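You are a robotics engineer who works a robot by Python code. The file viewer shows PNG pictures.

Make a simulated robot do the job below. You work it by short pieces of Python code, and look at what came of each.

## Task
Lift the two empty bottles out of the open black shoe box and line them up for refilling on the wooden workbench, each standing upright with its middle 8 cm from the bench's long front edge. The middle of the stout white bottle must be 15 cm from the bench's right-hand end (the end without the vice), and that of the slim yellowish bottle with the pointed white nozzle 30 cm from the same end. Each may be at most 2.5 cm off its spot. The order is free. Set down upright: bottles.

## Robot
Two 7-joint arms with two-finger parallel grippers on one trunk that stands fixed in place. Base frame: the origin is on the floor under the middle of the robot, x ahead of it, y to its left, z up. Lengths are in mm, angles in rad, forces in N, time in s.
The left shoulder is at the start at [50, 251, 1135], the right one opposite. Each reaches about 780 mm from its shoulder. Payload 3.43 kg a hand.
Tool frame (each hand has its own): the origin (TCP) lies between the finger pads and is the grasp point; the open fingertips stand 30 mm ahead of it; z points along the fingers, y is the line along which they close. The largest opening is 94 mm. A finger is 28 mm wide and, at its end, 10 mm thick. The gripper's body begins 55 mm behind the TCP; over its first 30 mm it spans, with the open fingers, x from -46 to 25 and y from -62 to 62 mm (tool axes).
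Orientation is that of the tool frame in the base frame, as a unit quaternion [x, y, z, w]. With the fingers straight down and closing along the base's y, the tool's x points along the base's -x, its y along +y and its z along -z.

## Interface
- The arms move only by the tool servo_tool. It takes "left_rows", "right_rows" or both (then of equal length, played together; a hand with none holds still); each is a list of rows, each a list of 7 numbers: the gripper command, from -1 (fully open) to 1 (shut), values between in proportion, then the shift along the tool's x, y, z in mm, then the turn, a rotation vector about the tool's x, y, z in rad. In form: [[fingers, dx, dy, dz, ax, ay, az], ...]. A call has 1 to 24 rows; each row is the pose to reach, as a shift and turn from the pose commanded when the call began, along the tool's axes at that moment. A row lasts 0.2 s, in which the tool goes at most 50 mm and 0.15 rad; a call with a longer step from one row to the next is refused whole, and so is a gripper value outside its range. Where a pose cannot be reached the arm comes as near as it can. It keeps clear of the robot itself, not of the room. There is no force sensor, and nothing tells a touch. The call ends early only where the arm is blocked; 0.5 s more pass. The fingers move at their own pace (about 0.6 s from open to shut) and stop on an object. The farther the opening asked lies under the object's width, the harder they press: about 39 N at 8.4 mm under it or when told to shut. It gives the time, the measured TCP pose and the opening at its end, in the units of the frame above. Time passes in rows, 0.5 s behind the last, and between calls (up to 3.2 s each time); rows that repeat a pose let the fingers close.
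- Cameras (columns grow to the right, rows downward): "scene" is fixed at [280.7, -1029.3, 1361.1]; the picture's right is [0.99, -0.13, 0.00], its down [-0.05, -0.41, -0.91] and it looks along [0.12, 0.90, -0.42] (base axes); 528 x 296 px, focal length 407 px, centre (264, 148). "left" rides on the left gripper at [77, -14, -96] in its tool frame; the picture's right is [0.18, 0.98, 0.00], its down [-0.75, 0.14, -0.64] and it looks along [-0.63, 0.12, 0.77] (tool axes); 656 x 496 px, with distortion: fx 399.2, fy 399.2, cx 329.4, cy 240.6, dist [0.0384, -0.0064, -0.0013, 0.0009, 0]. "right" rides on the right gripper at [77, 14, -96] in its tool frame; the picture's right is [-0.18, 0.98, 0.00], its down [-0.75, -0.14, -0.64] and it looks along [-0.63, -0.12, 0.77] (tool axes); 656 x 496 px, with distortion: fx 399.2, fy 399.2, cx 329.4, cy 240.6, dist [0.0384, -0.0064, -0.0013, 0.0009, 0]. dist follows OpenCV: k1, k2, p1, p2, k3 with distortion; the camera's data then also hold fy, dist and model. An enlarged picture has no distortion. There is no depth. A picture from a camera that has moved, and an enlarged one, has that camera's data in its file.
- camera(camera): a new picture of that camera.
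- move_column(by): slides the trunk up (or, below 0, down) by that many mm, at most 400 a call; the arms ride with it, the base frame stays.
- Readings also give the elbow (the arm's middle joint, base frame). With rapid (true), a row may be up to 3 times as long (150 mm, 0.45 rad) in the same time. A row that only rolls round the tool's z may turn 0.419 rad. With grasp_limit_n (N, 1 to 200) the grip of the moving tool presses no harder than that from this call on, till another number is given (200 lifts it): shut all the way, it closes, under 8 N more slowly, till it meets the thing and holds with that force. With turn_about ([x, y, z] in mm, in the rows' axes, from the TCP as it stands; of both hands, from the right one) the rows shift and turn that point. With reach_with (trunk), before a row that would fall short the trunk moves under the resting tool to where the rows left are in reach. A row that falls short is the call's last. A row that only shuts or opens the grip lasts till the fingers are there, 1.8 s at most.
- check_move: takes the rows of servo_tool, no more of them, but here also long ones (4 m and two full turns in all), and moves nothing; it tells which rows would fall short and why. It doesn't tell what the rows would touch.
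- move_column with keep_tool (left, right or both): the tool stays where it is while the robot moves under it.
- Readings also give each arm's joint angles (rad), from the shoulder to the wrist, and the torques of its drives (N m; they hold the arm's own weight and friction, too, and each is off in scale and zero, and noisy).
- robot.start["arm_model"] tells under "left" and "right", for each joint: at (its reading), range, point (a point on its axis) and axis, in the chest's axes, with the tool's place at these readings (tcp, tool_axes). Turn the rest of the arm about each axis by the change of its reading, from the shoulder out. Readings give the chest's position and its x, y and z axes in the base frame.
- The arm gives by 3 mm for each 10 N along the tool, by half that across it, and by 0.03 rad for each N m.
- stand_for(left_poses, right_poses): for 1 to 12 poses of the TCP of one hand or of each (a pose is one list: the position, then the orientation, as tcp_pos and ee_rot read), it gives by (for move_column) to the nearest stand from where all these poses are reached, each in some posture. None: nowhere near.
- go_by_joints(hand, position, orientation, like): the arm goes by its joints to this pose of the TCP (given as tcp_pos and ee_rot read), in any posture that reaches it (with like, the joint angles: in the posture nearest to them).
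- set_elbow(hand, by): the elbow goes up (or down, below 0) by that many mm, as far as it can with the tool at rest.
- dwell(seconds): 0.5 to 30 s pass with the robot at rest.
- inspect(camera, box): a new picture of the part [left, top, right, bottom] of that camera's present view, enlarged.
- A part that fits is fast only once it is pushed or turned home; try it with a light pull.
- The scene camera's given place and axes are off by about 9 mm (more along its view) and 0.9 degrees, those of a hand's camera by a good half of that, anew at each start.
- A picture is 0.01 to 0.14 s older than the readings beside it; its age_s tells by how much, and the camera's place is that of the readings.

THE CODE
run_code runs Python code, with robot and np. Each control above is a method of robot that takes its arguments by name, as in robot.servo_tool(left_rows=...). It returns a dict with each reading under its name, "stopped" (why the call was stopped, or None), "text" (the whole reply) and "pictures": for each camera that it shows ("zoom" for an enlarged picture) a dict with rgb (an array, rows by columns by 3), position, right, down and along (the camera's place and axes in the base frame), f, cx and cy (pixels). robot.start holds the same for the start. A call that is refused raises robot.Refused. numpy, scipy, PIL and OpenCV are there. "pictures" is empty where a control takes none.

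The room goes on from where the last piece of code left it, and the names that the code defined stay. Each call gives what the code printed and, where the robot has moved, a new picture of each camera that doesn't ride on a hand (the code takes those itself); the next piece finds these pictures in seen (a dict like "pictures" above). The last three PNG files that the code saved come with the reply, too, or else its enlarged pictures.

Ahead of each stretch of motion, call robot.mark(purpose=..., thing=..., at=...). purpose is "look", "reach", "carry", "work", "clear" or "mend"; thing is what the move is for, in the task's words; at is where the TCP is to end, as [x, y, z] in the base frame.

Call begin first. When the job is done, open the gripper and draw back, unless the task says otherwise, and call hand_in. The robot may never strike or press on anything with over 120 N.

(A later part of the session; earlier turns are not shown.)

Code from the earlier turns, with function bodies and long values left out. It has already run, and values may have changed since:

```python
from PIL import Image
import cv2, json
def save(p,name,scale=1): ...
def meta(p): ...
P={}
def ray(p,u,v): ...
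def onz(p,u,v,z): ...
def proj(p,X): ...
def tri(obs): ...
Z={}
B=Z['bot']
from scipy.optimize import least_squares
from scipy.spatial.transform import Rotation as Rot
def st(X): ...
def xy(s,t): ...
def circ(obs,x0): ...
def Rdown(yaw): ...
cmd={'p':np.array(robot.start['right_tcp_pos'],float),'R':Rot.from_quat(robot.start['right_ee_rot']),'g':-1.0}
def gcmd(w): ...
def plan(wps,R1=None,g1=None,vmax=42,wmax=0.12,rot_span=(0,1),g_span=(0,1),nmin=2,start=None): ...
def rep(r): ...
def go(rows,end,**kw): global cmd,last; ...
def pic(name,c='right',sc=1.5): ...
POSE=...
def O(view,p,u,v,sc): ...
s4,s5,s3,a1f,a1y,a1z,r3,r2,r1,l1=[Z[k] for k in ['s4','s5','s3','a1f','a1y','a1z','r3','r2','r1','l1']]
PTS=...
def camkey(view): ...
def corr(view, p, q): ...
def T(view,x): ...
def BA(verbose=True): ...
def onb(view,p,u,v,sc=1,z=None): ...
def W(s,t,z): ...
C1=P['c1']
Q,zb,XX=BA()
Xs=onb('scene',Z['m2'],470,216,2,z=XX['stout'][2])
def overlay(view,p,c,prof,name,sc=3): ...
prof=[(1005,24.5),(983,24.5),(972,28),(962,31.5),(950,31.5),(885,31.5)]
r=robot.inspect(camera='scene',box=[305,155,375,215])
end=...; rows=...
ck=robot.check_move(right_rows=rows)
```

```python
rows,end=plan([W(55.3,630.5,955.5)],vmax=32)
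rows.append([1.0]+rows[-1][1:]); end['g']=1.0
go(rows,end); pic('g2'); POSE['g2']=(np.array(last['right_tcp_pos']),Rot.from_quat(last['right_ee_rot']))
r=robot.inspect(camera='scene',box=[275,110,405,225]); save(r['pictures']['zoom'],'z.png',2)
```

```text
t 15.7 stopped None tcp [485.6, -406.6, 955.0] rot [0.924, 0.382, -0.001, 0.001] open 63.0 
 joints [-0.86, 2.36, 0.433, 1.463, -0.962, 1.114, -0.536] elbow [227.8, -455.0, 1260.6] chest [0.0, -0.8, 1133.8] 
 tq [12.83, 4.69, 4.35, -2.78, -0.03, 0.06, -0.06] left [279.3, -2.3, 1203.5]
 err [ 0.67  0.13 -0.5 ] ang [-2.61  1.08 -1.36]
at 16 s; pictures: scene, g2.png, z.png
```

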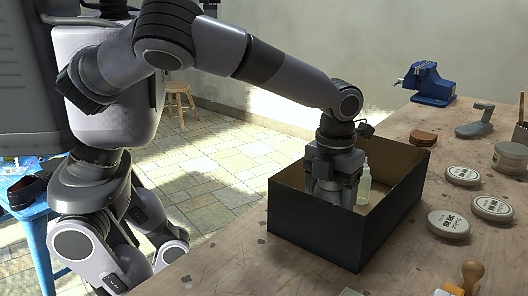

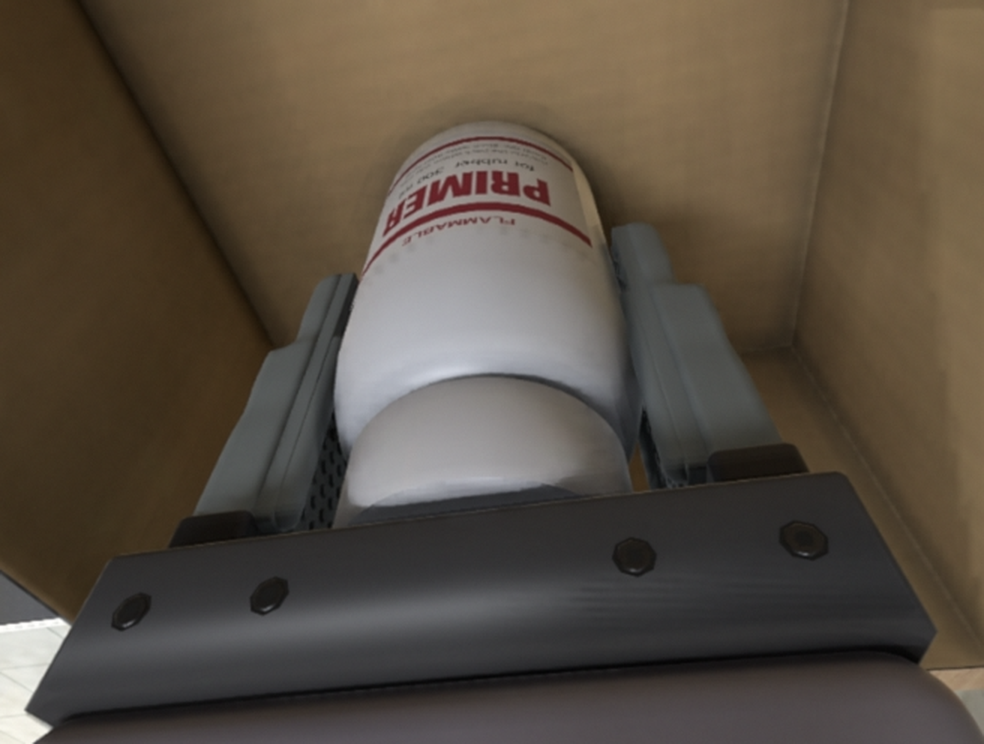

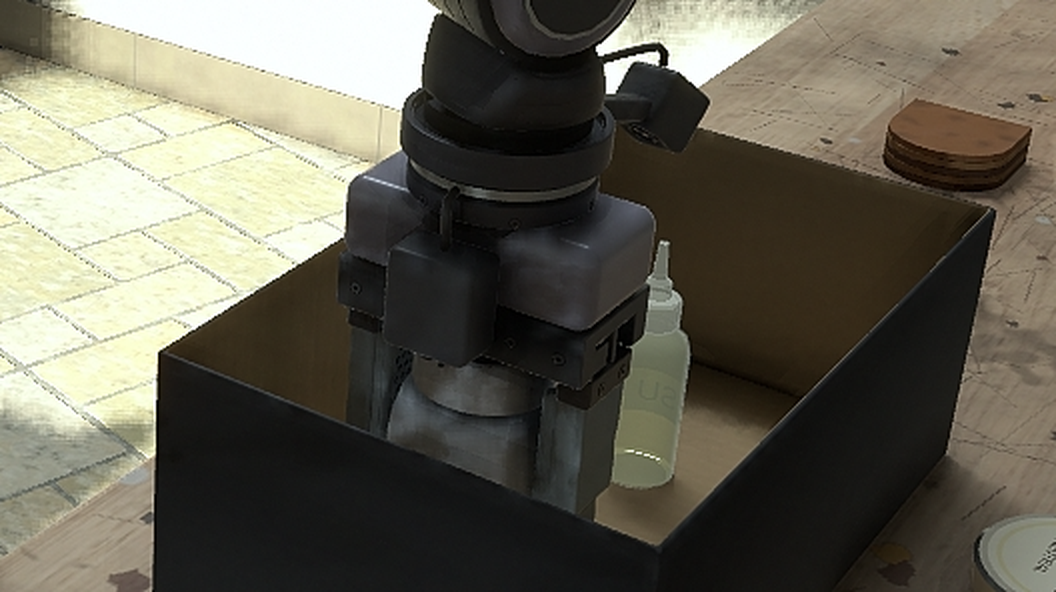

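```python
robot.mark(purpose='mend',thing='stout white bottle',at=W(55.3,630.5,1000))
rows,end=plan([W(55.3,630.5,1000)],vmax=20)
go(rows,end); pic('l2'); POSE['l2']=(np.array(last['right_tcp_pos']),Rot.from_quat(last['right_ee_rot']))
r=robot.inspect(camera='scene',box=[275,110,405,225]); save(r['pictures']['zoom'],'z.png',2)
```

```text
t 16.9 stopped None tcp [485.7, -406.6, 1001.2] rot [0.924, 0.382, 0.0, 0.0] open 63.0 
 joints [-0.764, 2.367, 0.442, 1.443, -0.929, 1.223, -0.553] elbow [213.5, -453.9, 1279.1] chest [0.0, -0.8, 1133.8] 
 tq [12.71, 5.07, 4.46, -3.39, -0.04, 0.1, -0.11] left [279.3, -2.3, 1203.5]
 err [0.77 0.13 1.2 ] ang [ 0.    0.   -1.36]
at 17 s; pictures: scene, l2.png, z.png
```

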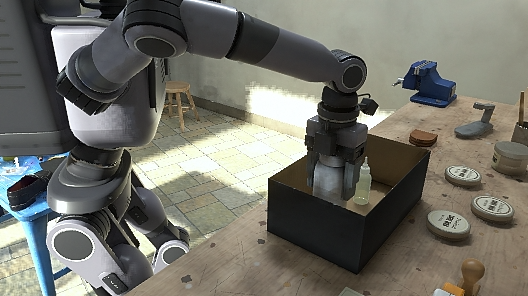

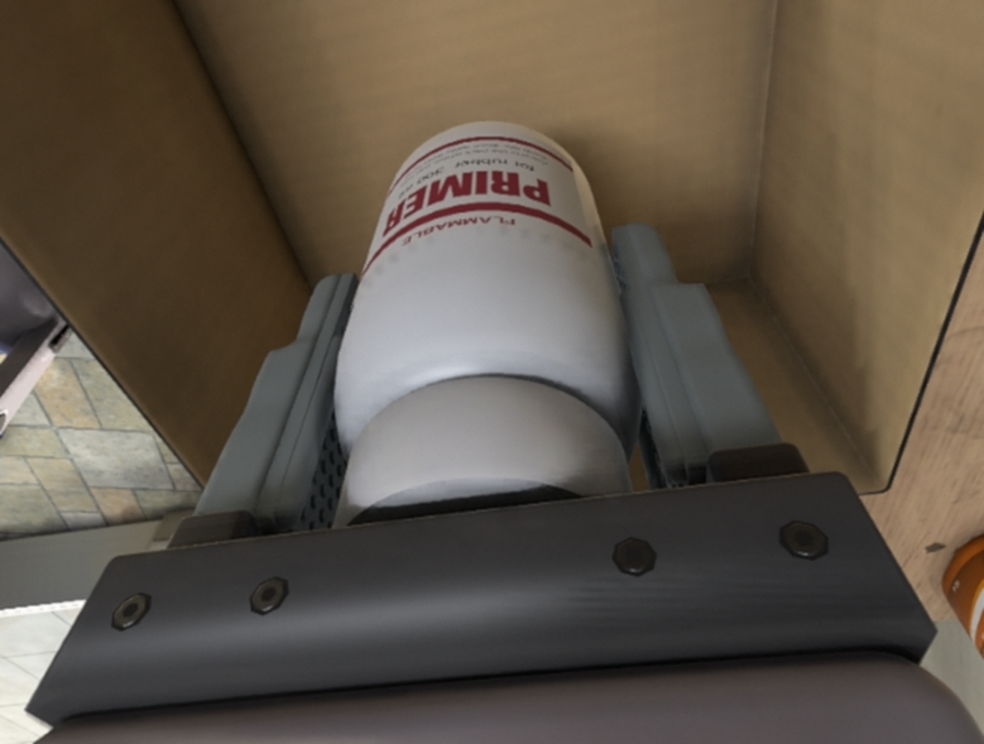

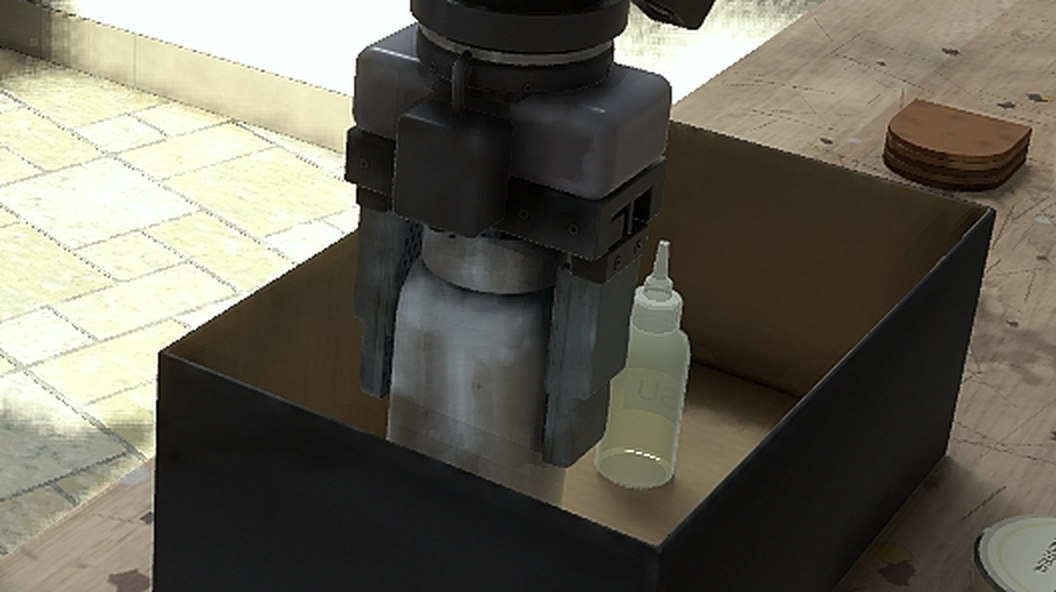

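```python
rows,end=plan([W(55.3,630.5,1085),W(20,620,1118),W(-75,590,1116),W(-180,555,1050),W(-195,549.5,980)],vmax=32)
print(len(rows)); ck=robot.check_move(right_rows=rows); print(ck['text'])
if 'every row is in reach' in ck['text']:
    robot.mark(purpose='carry',thing='stout white bottle',at=W(-195,549.5,952))
    go(rows,end); pic('c2'); POSE['c2']=(np.array(last['right_tcp_pos']),Rot.from_quat(last['right_ee_rot']))
    r=robot.inspect(camera='scene',box=[140,170,330,296]); Z['c2s']=r['pictures']['zoom']; save(Z['c2s'],'z.png',2)
```

```text
16
every row is in reach
t 20.6 stopped None tcp [250.0, -526.2, 979.6] rot [0.924, 0.382, -0.001, 0.001] open 63.0 
 joints [0.733, 2.084, -0.927, 2.037, -1.285, 1.3, -0.74] elbow [-28.5, -518.7, 1243.0] chest [0.4, 0.0, 1134.1] 
 tq [3.01, 8.27, 5.06, -1.23, 0.05, -0.03, -0.1] left [279.4, -2.3, 1203.6]
 err [-0.67  0.24 -0.4 ] ang [-2.61  1.08 -1.36]
at 21 s; pictures: scene, c2.png, z.png
```

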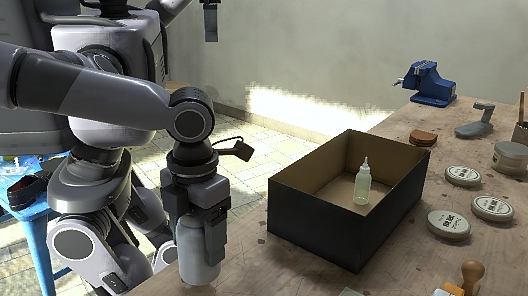

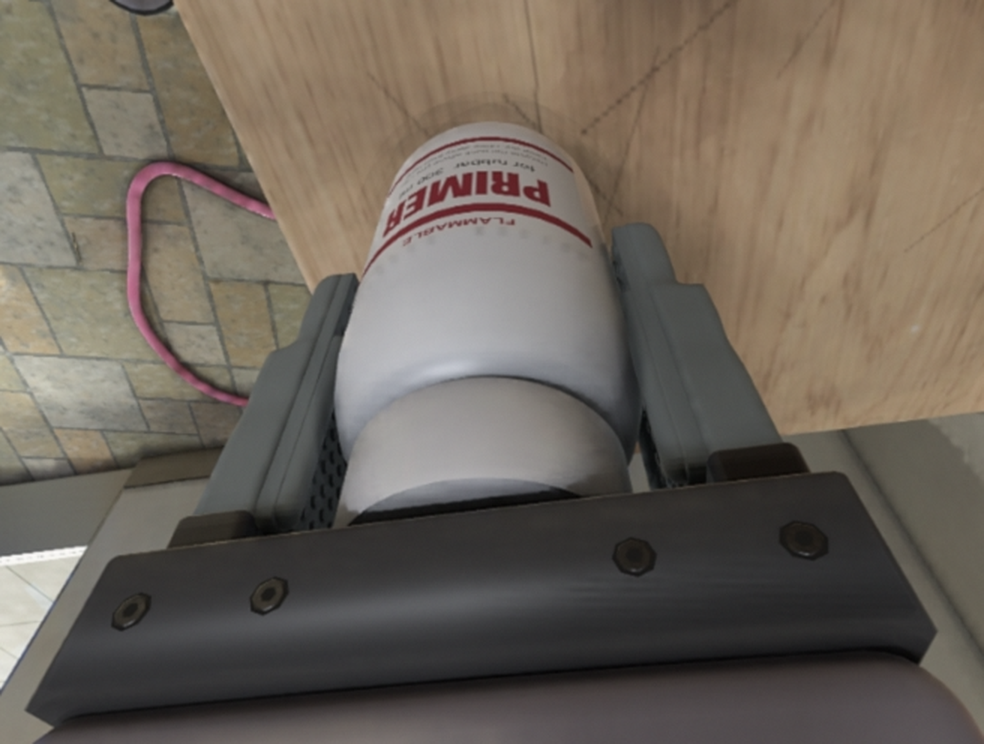

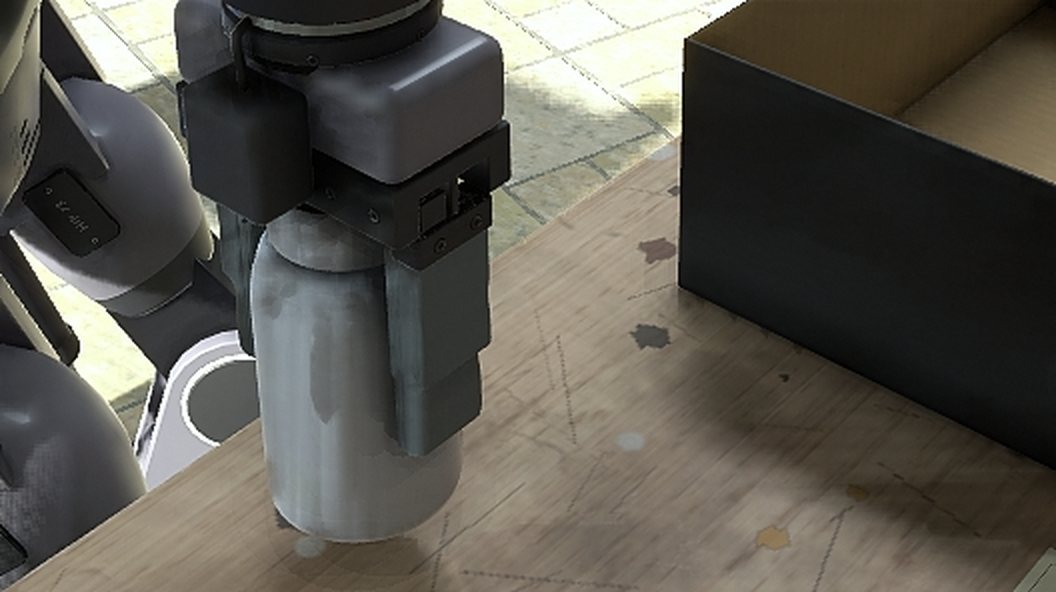

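```python
C2=P['c2']
for u,v in [(175,0),(240,145),(305,280),(785,433),(980,411)]: print(st(onb('c2',C2,u,v,1.5)))
print('tcp',st(POSE['c2'][0]))
c=POSE['c2'][0]
overlay('scene',Z['c2s'],c,[(c[2]-74,29),(c[2]-70,32),(c[2]+10,32),(c[2]+29,24.5)],'o1.png',3)
overlay('scene',Z['m4'],XX['slim'],[(989,1.5),(970,6),(962,10),(949,10),(940,15.5),(883,15.5)],'o2.png',2)
```

```text
[-122.5   468.78]
[-164.11  467.76]
[-217.53  468.31]
[-343.13  661.57]
[-344.41  745.93]
tcp [-195.3   548.86]
at 21 s; pictures: o1.png, o2.png
```

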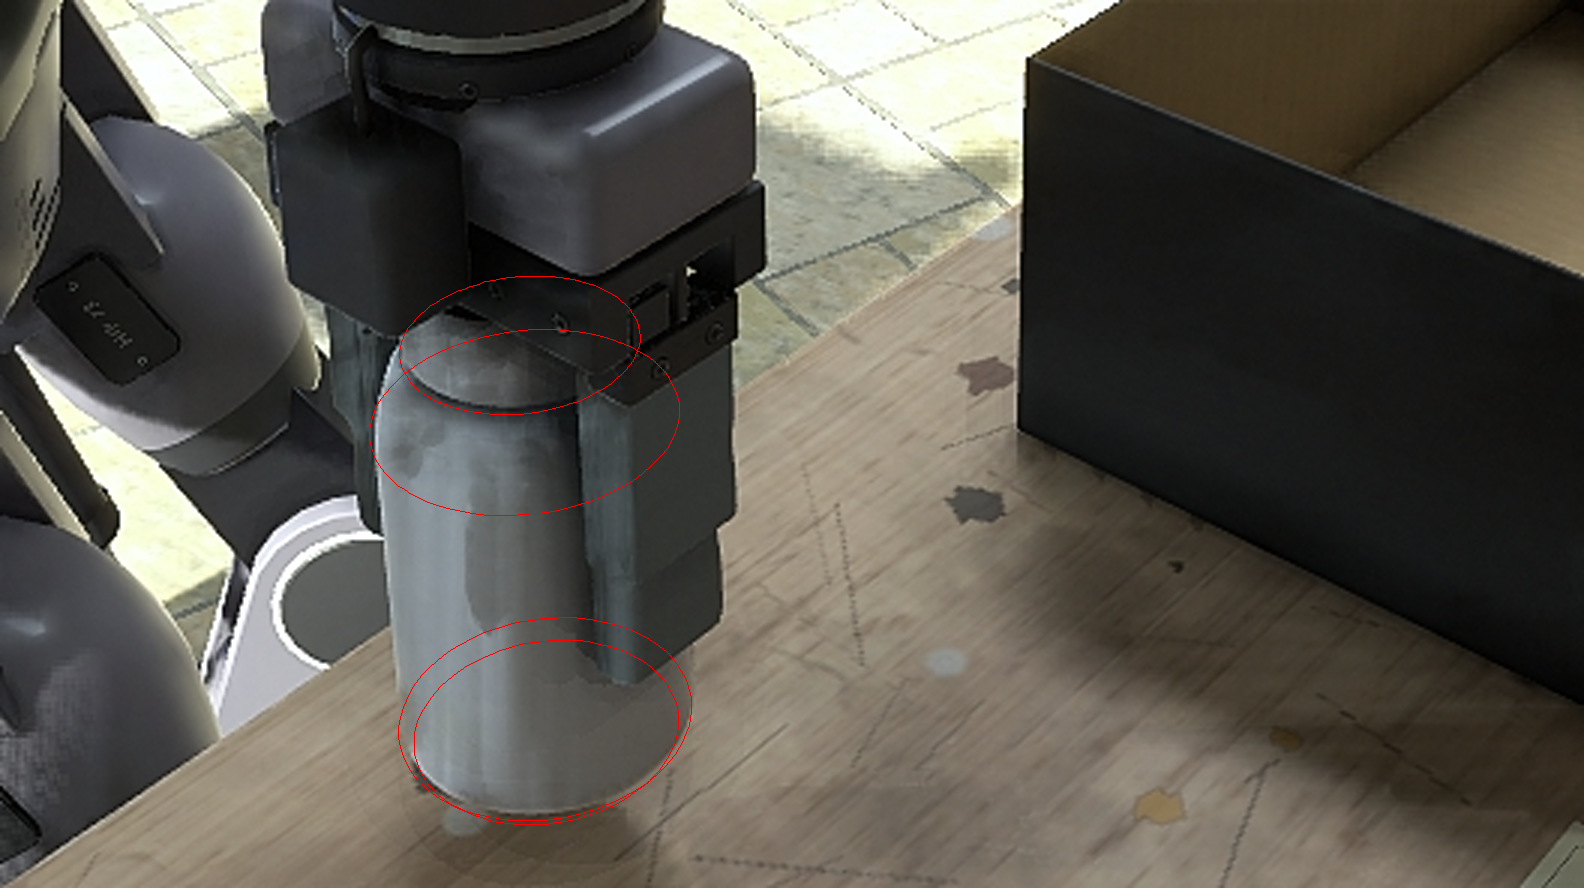

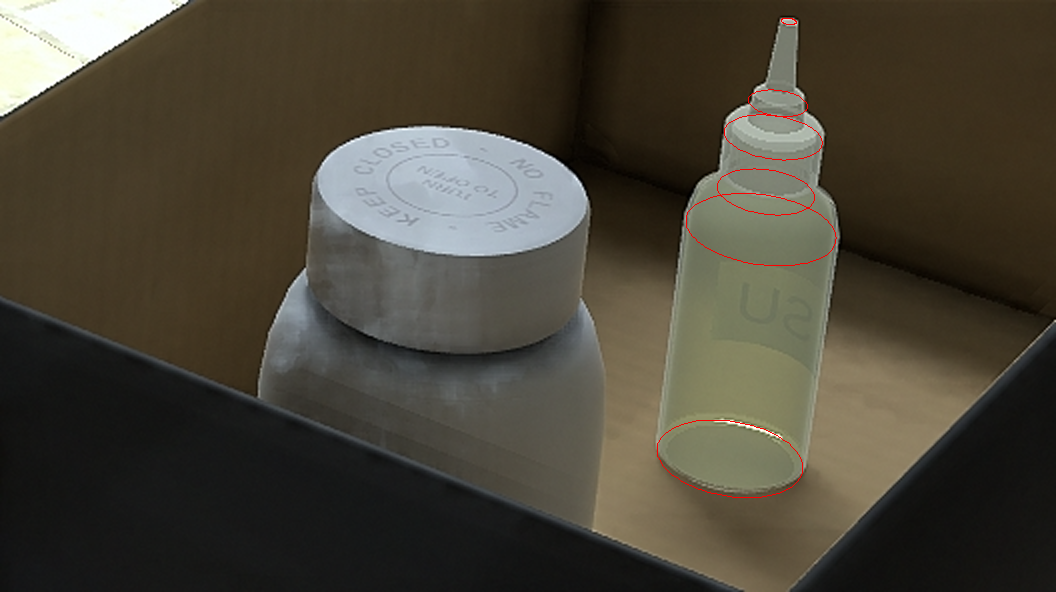

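```python
robot.mark(purpose='carry',thing='stout white bottle',at=W(-194.5,549.5,950.8))
rows,end=plan([W(-194.5,549.5,950.8)],vmax=13)
print(len(rows))
rows.append([-1.0]+rows[-1][1:]); end['g']=-1.0
go(rows,end); pic('p2'); POSE['p2']=(np.array(last['right_tcp_pos']),Rot.from_quat(last['right_ee_rot']))
r=robot.inspect(camera='scene',box=[140,170,330,296]); save(r['pictures']['zoom'],'z.png',2)
```

```text
4
t 22.0 stopped None tcp [250.4, -525.2, 951.4] rot [0.924, 0.382, -0.001, 0.001] open 93.9 
 joints [0.709, 2.054, -0.991, 2.042, -1.335, 1.22, -0.724] elbow [-22.4, -524.7, 1236.9] chest [0.4, 0.0, 1134.1] 
 tq [3.19, 8.48, 5.23, -1.22, -0.03, 0.1, -0.09] left [279.3, -2.3, 1203.5]
 err [-0.62  0.89  0.6 ] ang [-2.61  1.08 -1.36]
at 22 s; pictures: scene, p2.png, z.png
```

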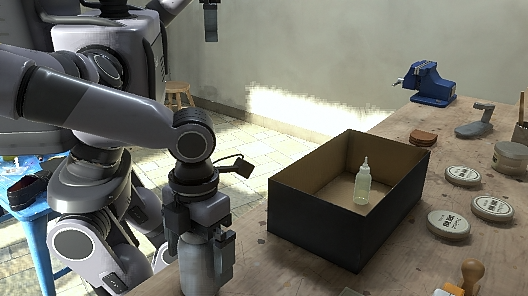

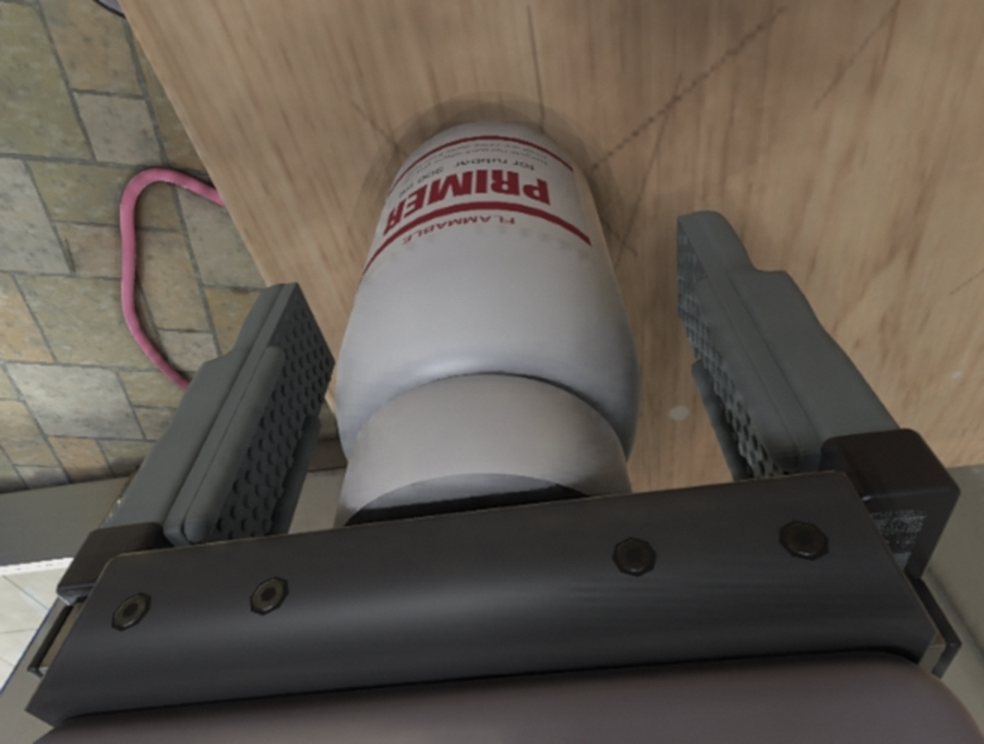

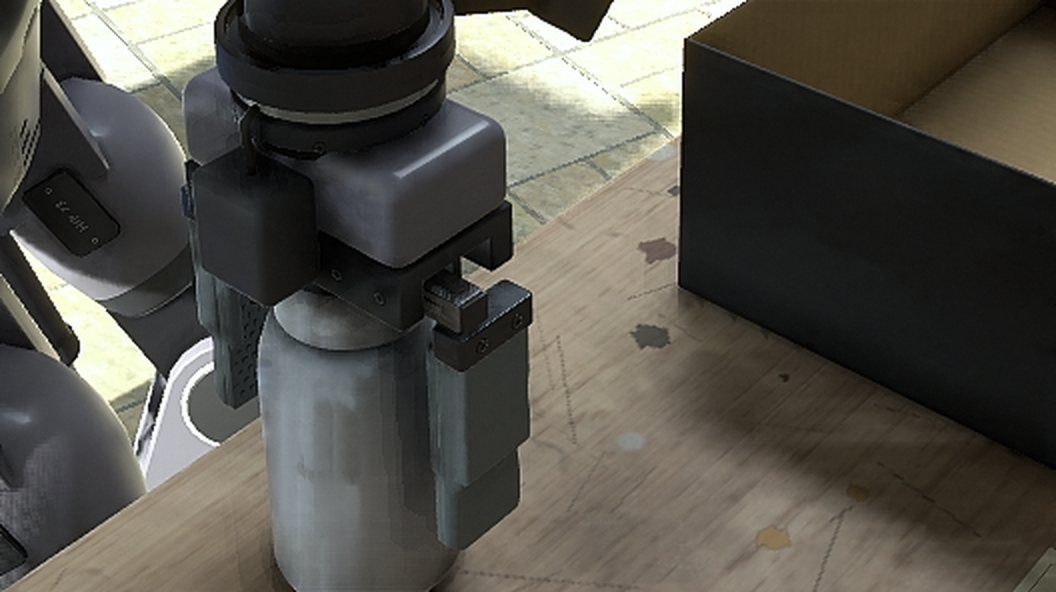

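```python
rows,end=plan([W(-194.5,549.5,1015),W(-150,558,1056),W(-30,592,1064),W(190,636,1048)],g1=gcmd(62),vmax=42,g_span=(0.4,0.9))
print(len(rows)); ck=robot.check_move(right_rows=rows); print(ck['text'])
R=cmd['R']
def rowsto(pts): return [[0.0]+[float(x) for x in R.inv().apply(np.array(p)-cmd['p'])]+[0,0,0] for p in pts]
ck2=robot.check_move(right_rows=rowsto([W(-194.5,549.5,1050),W(190,636,1048),W(190,636,940),W(185,633,1040),W(120,615,1085),W(-50,549.5,1080),W(-50,549.5,936)])); print(ck2['text'])
if 'every row is in reach' in ck['text'] and 'every row is in reach' in ck2['text']:
    robot.mark(purpose='reach',thing='slim yellowish bottle',at=W(190,636,940))
    go(rows,end); pic('a3'); POSE['a3']=(np.array(last['right_tcp_pos']),Rot.from_quat(last['right_ee_rot']))
    overlay('a3',P['a3'],XX['slim'],[(989,1.5),(964,10),(944,15.5),(884,15.5)],'o1.png',2)
```

```text
14
right hand would fall short: row 13, 14 (row 13: joint 1, 2 at its end (1 is at the shoulder); short by 9.0 mm and 0.0 rad; another posture of the arm reaches the last pose; with reach_with the robot looks for a place from which the rows are in reach)
every row is in reach
at 22 s; pictures: scene
```

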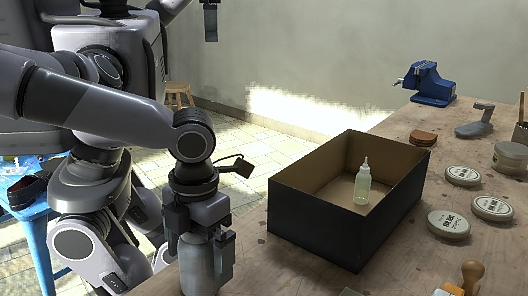

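```python
def chain(segs):
    # rows of several planned legs, all from the present commanded pose
    c=dict(cmd); out=[]
    for wps,kw in segs:
        rows,e=plan(wps,start=c,**kw)
        for r in rows:
            p=c['p']+c['R'].apply(r[1:4]); Rr_=c['R']*Rot.from_rotvec(r[4:])
            out.append([r[0]]+[float(x) for x in cmd['R'].inv().apply(p-cmd['p'])]+[float(x) for x in (cmd['R'].inv()*Rr_).as_rotvec()])
        c=e
    return out,c
base=[W(-194.5,549.5,1015),W(-150,558,1056),W(-30,592,1064),W(190,636,1048)]
for name,wps,v in [('v42',base,42),('v34',base,34),('v28',base,28),('low',[W(-194.5,549.5,1015),W(-150,558,1046),W(-30,592,1050),W(190,636,1036)],38),('straight',[W(-194.5,549.5,1020),W(-170,555,1048),W(190,636,1045)],38),('out',[W(-194.5,549.5,1020),W(-160,580,1052),W(-30,640,1058),W(190,636,1045)],38)]:
    rows,e=chain([(wps,dict(vmax=v))])
    rows2=(rows+rowsto([W(190,636,990),W(190,636,940),W(185,633,1040),W(120,615,1085),W(-50,549.5,1080)]))[:24]
    print(name,len(rows),robot.check_move(right_rows=rows2)['text'])
```

```text
v42 14 every row is in reach
v34 17 every row is in reach
v28 20 every row is in reach
low 15 every row is in reach
straight 15 every row is in reach
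out 16 every row is in reach
at 22 s; pictures: scene
```

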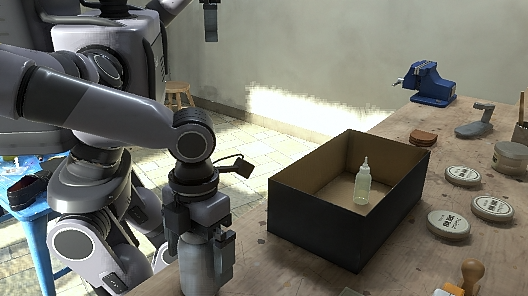

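```python
r=robot.inspect(camera='scene',box=[305,155,375,215]); Z['m5']=r['pictures']['zoom']
overlay('scene',Z['m5'],XX['slim'],[(989,1.5),(964,10),(944,15.5),(884,15.5)],'o2.png',2)
legs=[([W(-194.5,549.5,1015),W(-150,558,1056),W(-30,592,1064),W(150,630,1056),W(190,636.3,1020),W(190,636.3,941)],dict(vmax=38,g1=gcmd(66),g_span=(0.3,0.65)))]
rows,end=chain(legs); print(len(rows),robot.check_move(right_rows=rows)['text'])
for r in rows: p=cmd['p']+cmd['R'].apply(r[1:4]); print(round(r[0],2),st(p),round(p[2]))
for v in [42,34,28]:
    rr,e=chain([(base,dict(vmax=v))]); print(v,robot.check_move(right_rows=rr)['text'])
```

```text
18 right hand would fall short: row 15, 16, 17, 18 (row 15: joint 1, 2 at its end (1 is at the shoulder); short by 35.0 mm and 0.0 rad; another posture of the arm reaches the last pose; with reach_with the robot looks for a place from which the rows are in reach)
-1.0 [-194.5  549.5] 960
-1.0 [-194.5  549.5] 987
-1.0 [-192.88  549.78] 1022
-1.0 [-168.78  554.15] 1048
-1.0 [-135.63  561.55] 1058
-0.98 [-101.3   571.41] 1061
-0.87 [-66.99 581.74] 1063
-0.77 [-32.44 591.38] 1064
-0.66 [  2.44 599.83] 1064
-0.55 [ 37.43 607.71] 1063
-0.45 [ 72.52 615.14] 1062
-0.4 [107.65 622.16] 1060
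-0.4 [142.8  628.72] 1057
-0.4 [174.84 634.02] 1043
-0.4 [190.  636.3] 1013
-0.4 [190.  636.3] 977
-0.4 [190.  636.3] 950
-0.4 [190.  636.3] 941
42 every row is in reach
34 every row is in reach
28 every row is in reach
at 22 s; pictures: scene, o2.png
```

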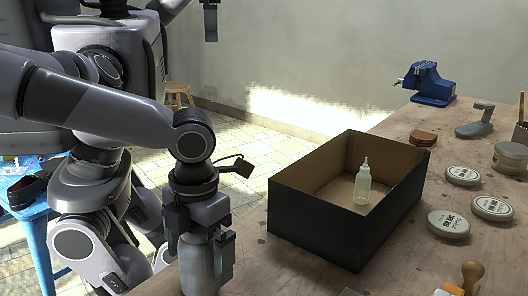

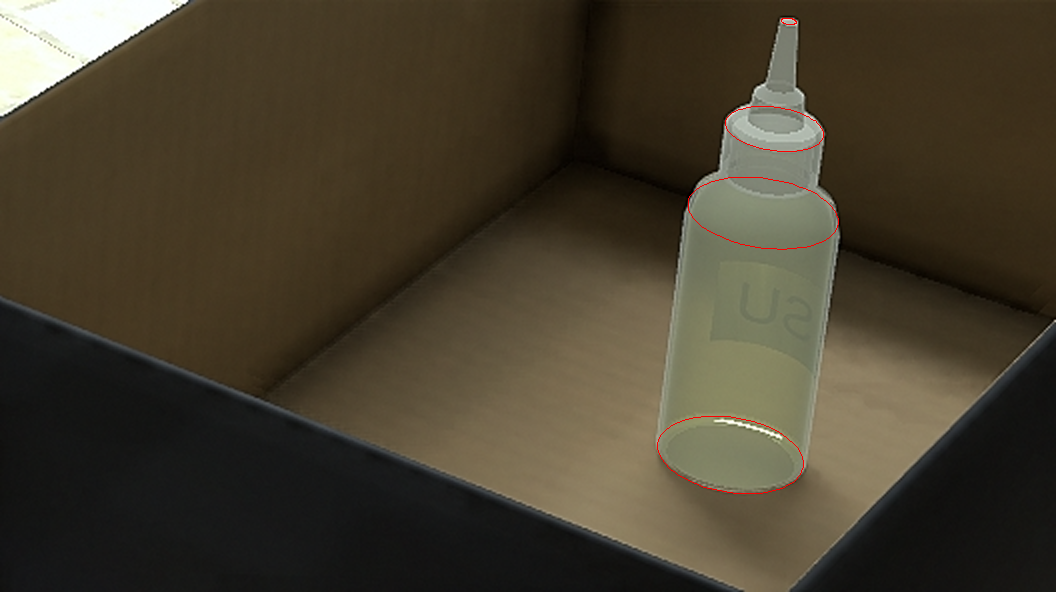

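```python
for i in range(3): print(robot.check_move(right_rows=rows)['text'][:90])
rr,e=chain([(base,dict(vmax=42))])
for i in range(3): print(robot.check_move(right_rows=rr)['text'][:90])
AM=robot.start['arm_model']['right']; q0=np.array(AM['at']); rng=np.array(AM['range']); pt=np.array(AM['point']); ax=np.array(AM['axis'])
def fk(q,chest=np.array([0,0,1134.])):
    R=Rot.identity(); t=np.zeros(3); J=[]
    for i in range(7):
        J.append(R.apply(pt[i])+t+chest)
        Ri=Rot.from_rotvec(ax[i]/np.linalg.norm(ax[i])*(q[i]-q0[i]))
        t=R.apply(pt[i]-Ri.apply(pt[i]))+t; R=R*Ri
    return R.apply(AM['tcp'])+t+chest, R*Rot.from_matrix(np.array(AM['tool_axes']).T), J
qn=np.array(last['right_joint angles']); print(fk(qn)[0],fk(qn)[1].as_quat(),fk(qn)[2][3])
def ik(p,R,qs,chest=np.array([0,0,1134.])):
    def f(q):
        a,b,_=fk(q,chest); m=np.minimum(q-rng[:,0],rng[:,1]-q)
        return np.r_[a-p,(b*R.inv()).as_rotvec()*300,0.3*(q-qs),5*np.maximum(0,0.35-m)]
    r=least_squares(f,np.clip(qs,rng[:,0]+1e-3,rng[:,1]-1e-3),bounds=(rng[:,0],rng[:,1]))
    return r.x,np.linalg.norm(r.fun[:6]),np.minimum(r.x-rng[:,0],rng[:,1]-r.x).min(),fk(r.x,chest)[2][3]
qf=np.array([-0.86,2.36,0.433,1.463,-0.962,1.114,-0.536])
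for tilt in [0,10,15,20,25,30]:
    Rt=Rdown(-135)*Rot.from_euler('y',tilt,degrees=True)
    print('tilt',tilt,'z axis',Rt.apply([0,0,1]))
    for z in [941,1080]: print('   ',z,ik(np.array(W(190,636,z)),Rt,qf))
print('other branch')
for z in [941,1080]: print(ik(np.array(W(190,636,z)),Rdown(-135),np.array([1.7,0.6,-1.5,1.0,-1,1.4,-0.6])))
```

```text
right hand would fall short: row 15, 16, 17, 18 (row 15: joint 1, 2 at its end (1 is at th
right hand would fall short: row 15, 16, 17, 18 (row 15: joint 1, 2 at its end (1 is at th
right hand would fall short: row 15, 16, 17, 18 (row 15: joint 1, 2 at its end (1 is at th
every row is in reach
every row is in reach
every row is in reach
[ 250.87 -526.04  950.47] [0.92 0.38 0.   0.  ] [ -22.01 -522.5  1234.83]
tilt 0 z axis [ 0.  0. -1.]
    941 (array([-1.15,  2.57,  0.76,  1.17, -1.  ,  1.18, -0.44]), np.float64(26.86548244716096), np.float64(2.220446049250313e-16), array([ 290.78, -401.74, 1225.3 ]))
    1080 (array([-1.15,  2.57,  1.21,  0.96, -1.22,  1.64, -0.45]), np.float64(15.84418948162659), np.float64(2.220446049250313e-16), array([ 290.23, -397.6 , 1233.16]))
tilt 10 z axis [ 0.12  0.12 -0.98]
    941 (array([-1.15,  2.57,  0.7 ,  1.15, -0.86,  1.03, -0.54]), np.float64(4.448171696364836), np.float64(2.220446049250313e-16), array([ 290.66, -402.49, 1224.38]))
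    1080 (array([-1.04,  2.57,  0.95,  0.98, -0.96,  1.43, -0.52]), np.float64(0.06674437140582593), np.float64(1.624034240421679e-12), array([ 278.79, -399.58, 1254.89]))
tilt 15 z axis [ 0.18  0.18 -0.97]
    941 (array([-1.14,  2.54,  0.67,  1.18, -0.8 ,  0.95, -0.58]), np.float64(0.05752075983936245), np.float64(0.014443069654825003), array([ 285.52, -409.61, 1225.7 ]))
    1080 (array([-0.99,  2.52,  0.9 ,  1.06, -0.89,  1.32, -0.53]), np.float64(0.048149927035274966), np.float64(0.04592684289742621), array([ 267.31, -411.85, 1260.26]))
tilt 20 z axis [ 0.24  0.24 -0.94]
    941 (array([-1.11,  2.5 ,  0.64,  1.24, -0.74,  0.85, -0.63]), np.float64(0.05063572816021699), np.float64(0.040641469286821774), array([ 277.24, -419.73, 1228.51]))
    1080 (array([-0.97,  2.47,  0.87,  1.13, -0.86,  1.22, -0.54]), np.float64(0.03870233131207001), np.float64(0.097048190487385), array([ 256.51, -424.73, 1261.32]))
tilt 25 z axis [ 0.3   0.3  -0.91]
    941 (array([-1.09,  2.47,  0.6 ,  1.29, -0.67,  0.75, -0.69]), np.float64(0.04507713424516146), np.float64(0.0632816217185106), array([ 269.53, -428.7 , 1230.28]))
    1080 (array([-0.94,  2.42,  0.84,  1.2 , -0.81,  1.13, -0.56]), np.float64(0.030704192703349443), np.float64(0.1449425008254157), array([ 246.02, -436.43, 1261.42]))
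tilt 30 z axis [ 0.35  0.35 -0.87]
    941 (array([-1.07,  2.43,  0.56,  1.33, -0.57,  0.66, -0.79]), np.float64(0.040692671398139785), np.float64(0.08185899464488289), array([ 262.59, -436.54, 1231.08]))
    1080 (array([-0.91,  2.38,  0.81,  1.26, -0.77,  1.03, -0.59]), np.float64(0.02380464091608424), np.float64(0.18946435622653013), array([ 235.98, -446.95, 1260.73]))
other branch
(array([ 1.68,  0.58, -1.83,  0.96, -1.38,  1.46, -0.43]), np.float64(0.00017321148484876597), np.float64(0.5435937446626691), array([ 308.75, -397.67, 1158.  ]))
(array([ 1.98,  0.48, -2.01,  0.8 , -1.15,  1.66, -0.52]), np.float64(0.0007926999100277796), np.float64(0.34553421104766624), array([ 303.12, -371.92, 1235.69]))
at 22 s; pictures: scene
```

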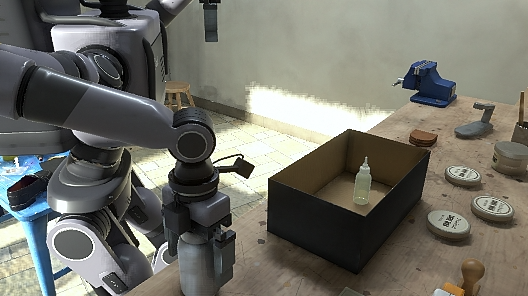

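```python
rows,end=chain([(base,dict(vmax=42))])
ck=robot.check_move(right_rows=rows); print(ck['text'])
if 'every row is in reach' in ck['text']:
    robot.mark(purpose='reach',thing='slim yellowish bottle',at=W(190,636,941))
    go(rows,end); pic('a3'); POSE['a3']=(np.array(last['right_tcp_pos']),Rot.from_quat(last['right_ee_rot']))
    overlay('a3',P['a3'],XX['slim'],[(989,1.5),(964,10),(944,15.5),(884,15.5)],'o1.png',2)
```

```text
every row is in reach
t 26.1 stopped None tcp [582.4, -313.6, 1048.8] rot [0.924, 0.382, -0.003, -0.001] open 93.9 
 joints [1.705, 0.545, -1.433, 0.881, -1.614, 1.808, -0.443] elbow [310.2, -388.8, 1172.2] chest [0.2, -0.5, 1135.8] 
 tq [15.96, -0.48, 4.43, 0.72, -0.12, -0.03, -0.04] left [279.3, -2.3, 1203.5]
 err [-1.67  1.77  0.8 ] ang [-0.45  6.31 -1.36]
at 26 s; pictures: scene, a3.png, o1.png
```

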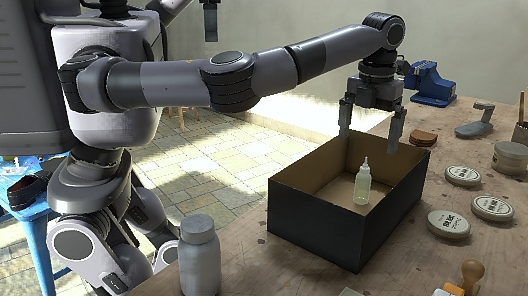

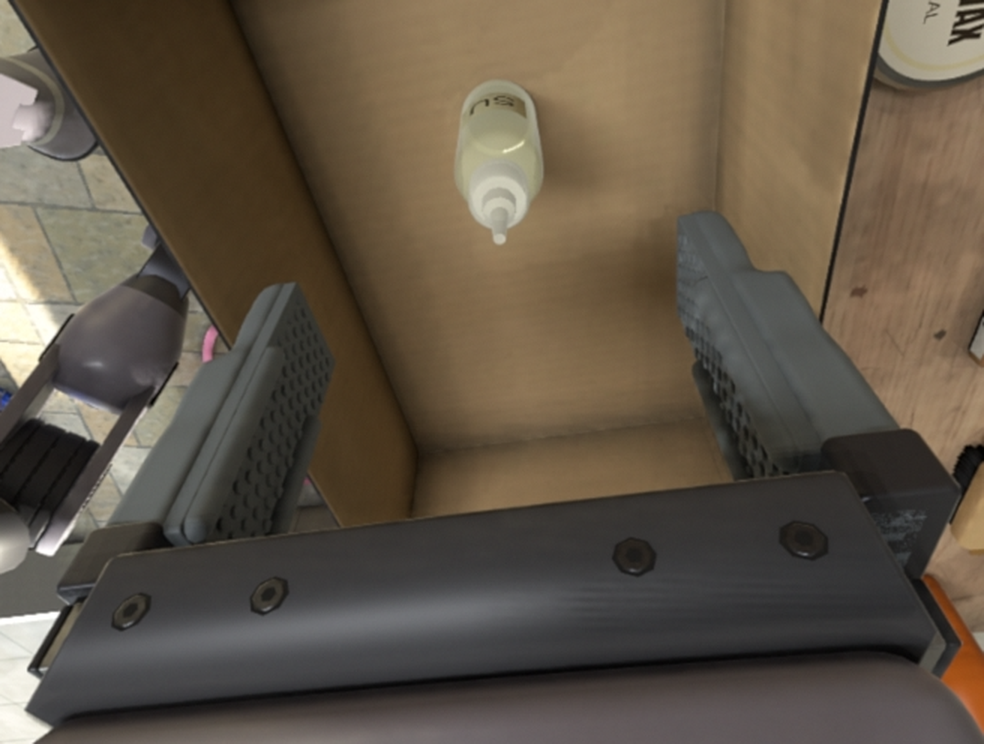

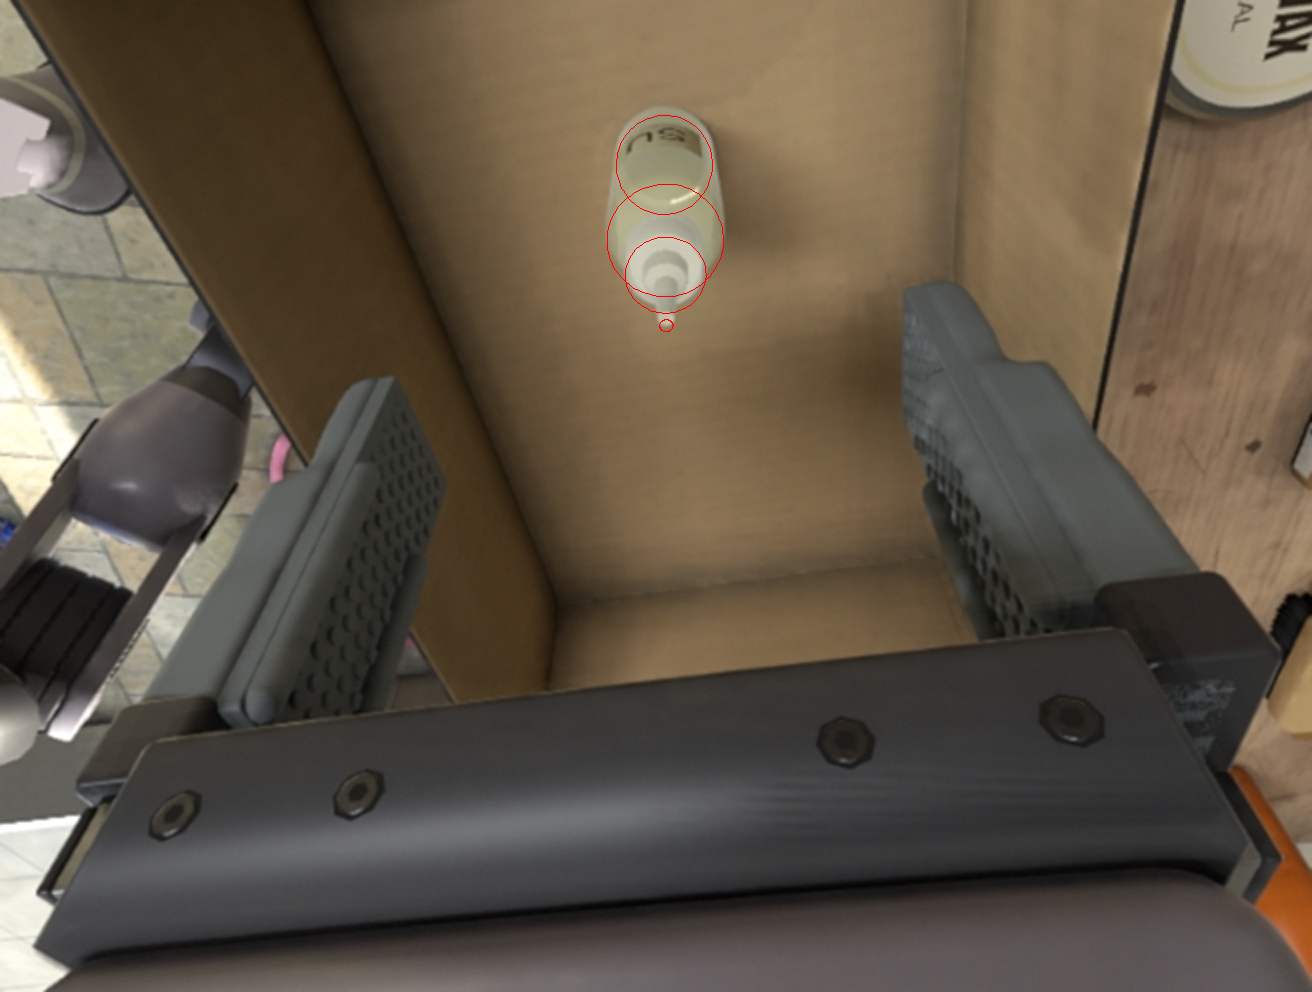

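```python
rows,end=plan([W(190.8,636.8,941)],g1=gcmd(56),vmax=32,g_span=(0,0.7))
rows.append([1.0]+rows[-1][1:]); end['g']=1.0
ck=robot.check_move(right_rows=rows); print(ck['text'])
if 'every row is in reach' in ck['text']:
    go(rows,end); pic('g3'); POSE['g3']=(np.array(last['right_tcp_pos']),Rot.from_quat(last['right_ee_rot']))
    r=robot.inspect(camera='scene',box=[305,110,425,225]); save(r['pictures']['zoom'],'z.png',2)
    overlay('g3',P['g3'],POSE['g3'][0],[(989,1.5),(964,10),(944,15.5),(884,15.5)],'o1.png',2)
```

```text
every row is in reach
t 28.7 stopped None tcp [584.7, -314.4, 942.6] rot [0.924, 0.382, -0.003, 0.001] open 31.1 
 joints [1.518, 0.583, -1.461, 0.951, -1.655, 1.616, -0.419] elbow [309.1, -396.8, 1122.8] chest [0.1, -0.5, 1135.8] 
 tq [16.42, 0.24, 4.71, 0.48, -0.03, 0.07, -0.07] left [279.3, -2.3, 1203.5]
 err [-0.5   0.97  1.6 ] ang [-4.14  4.78 -1.36]
at 29 s; pictures: scene, g3.png, z.png, o1.png
```

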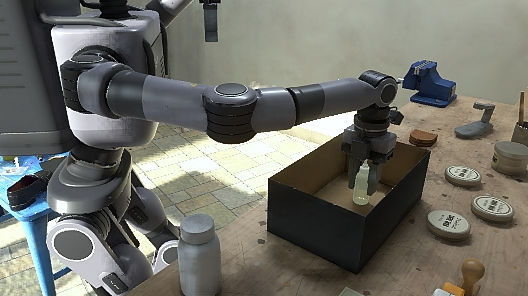

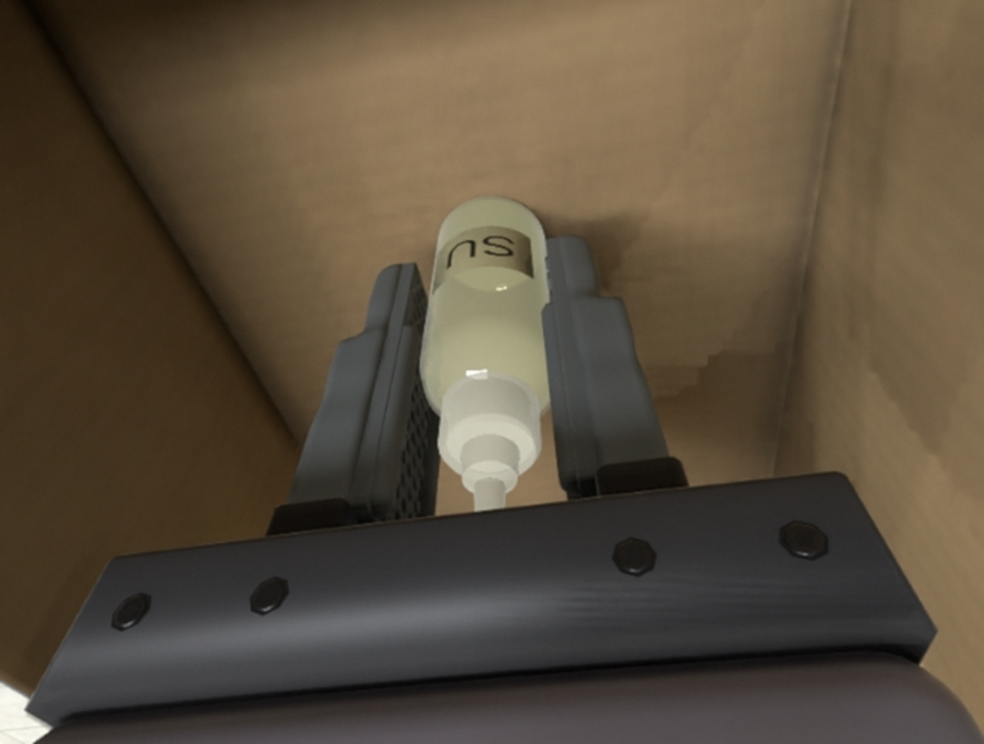

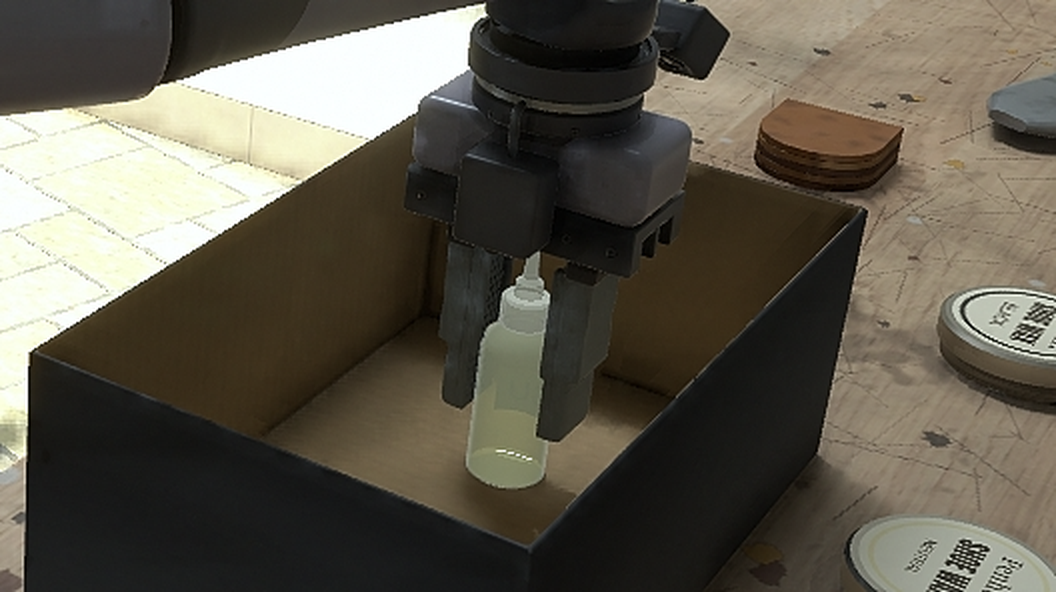

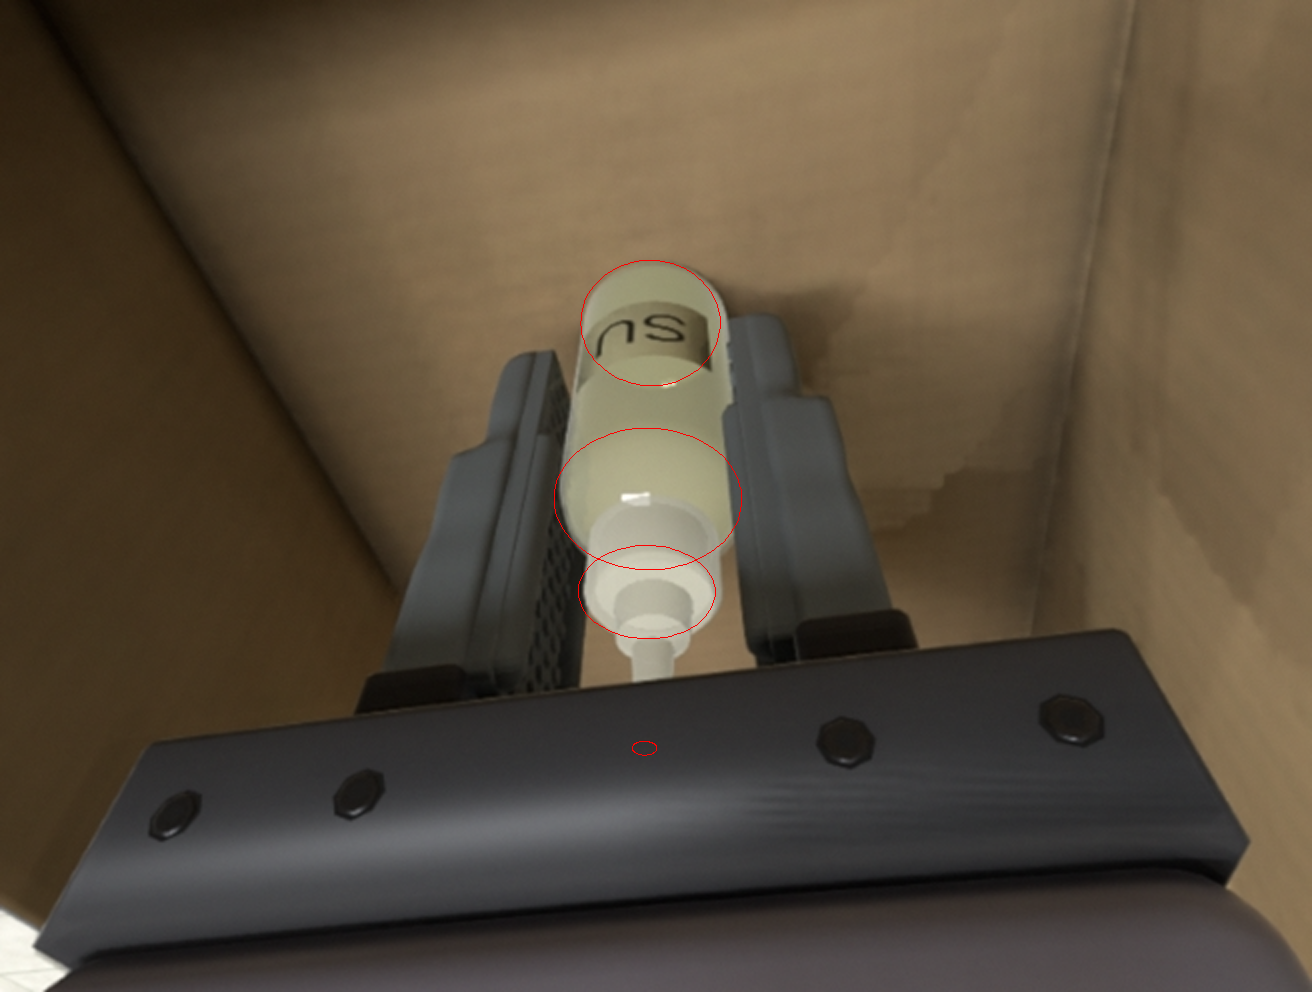

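```python
rows,end=plan([W(190.8,636.8,1030),W(150,625,1086),W(0,567,1090),W(-49,549.5,1062),W(-49,549.5,990)],vmax=32)
print(len(rows)); ck=robot.check_move(right_rows=rows); print(ck['text'])
for r in rows: p=cmd['p']+cmd['R'].apply(r[1:4]); print(st(p),round(p[2]))
if 'every row is in reach' in ck['text']:
    robot.mark(purpose='carry',thing='slim yellowish bottle',at=W(-49,549.5,938))
    go(rows,end); pic('c3'); POSE['c3']=(np.array(last['right_tcp_pos']),Rot.from_quat(last['right_ee_rot']))
    r=robot.inspect(camera='scene',box=[160,150,370,296]); Z['c3s']=r['pictures']['zoom']; save(Z['c3s'],'z.png',2)
```

```text
17
every row is in reach
[190.8 636.8] 949
[190.8 636.8] 972
[190.8 636.8] 1002
[190.67 636.77] 1033
[179.61 633.74] 1061
[159.28 627.88] 1082
[131.03 618.4 ] 1087
[102.51 607.5 ] 1088
[ 74.13 596.18] 1089
[ 45.78 584.79] 1090
[ 17.35 573.57] 1090
[-11.16 562.94] 1088
[-37.59 553.52] 1077
[-49.  549.5] 1051
[-49.  549.5] 1021
[-49.  549.5] 998
[-49.  549.5] 990
t 32.5 stopped None tcp [354.9, -422.9, 989.8] rot [0.924, 0.382, -0.003, 0.001] open 31.1 
 joints [1.669, 1.48, -1.52, 1.988, -1.504, 1.707, -0.272] elbow [96.9, -545.5, 1140.3] chest [-0.3, -0.4, 1135.4] 
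 tq [7.23, -0.93, 5.64, -0.46, -0.05, 0.02, -0.1] left [279.3, -2.3, 1203.6]
 err [ 0.99  0.3  -0.2 ] ang [-4.14  4.78 -1.36]
at 33 s; pictures: scene, c3.png, z.png
```

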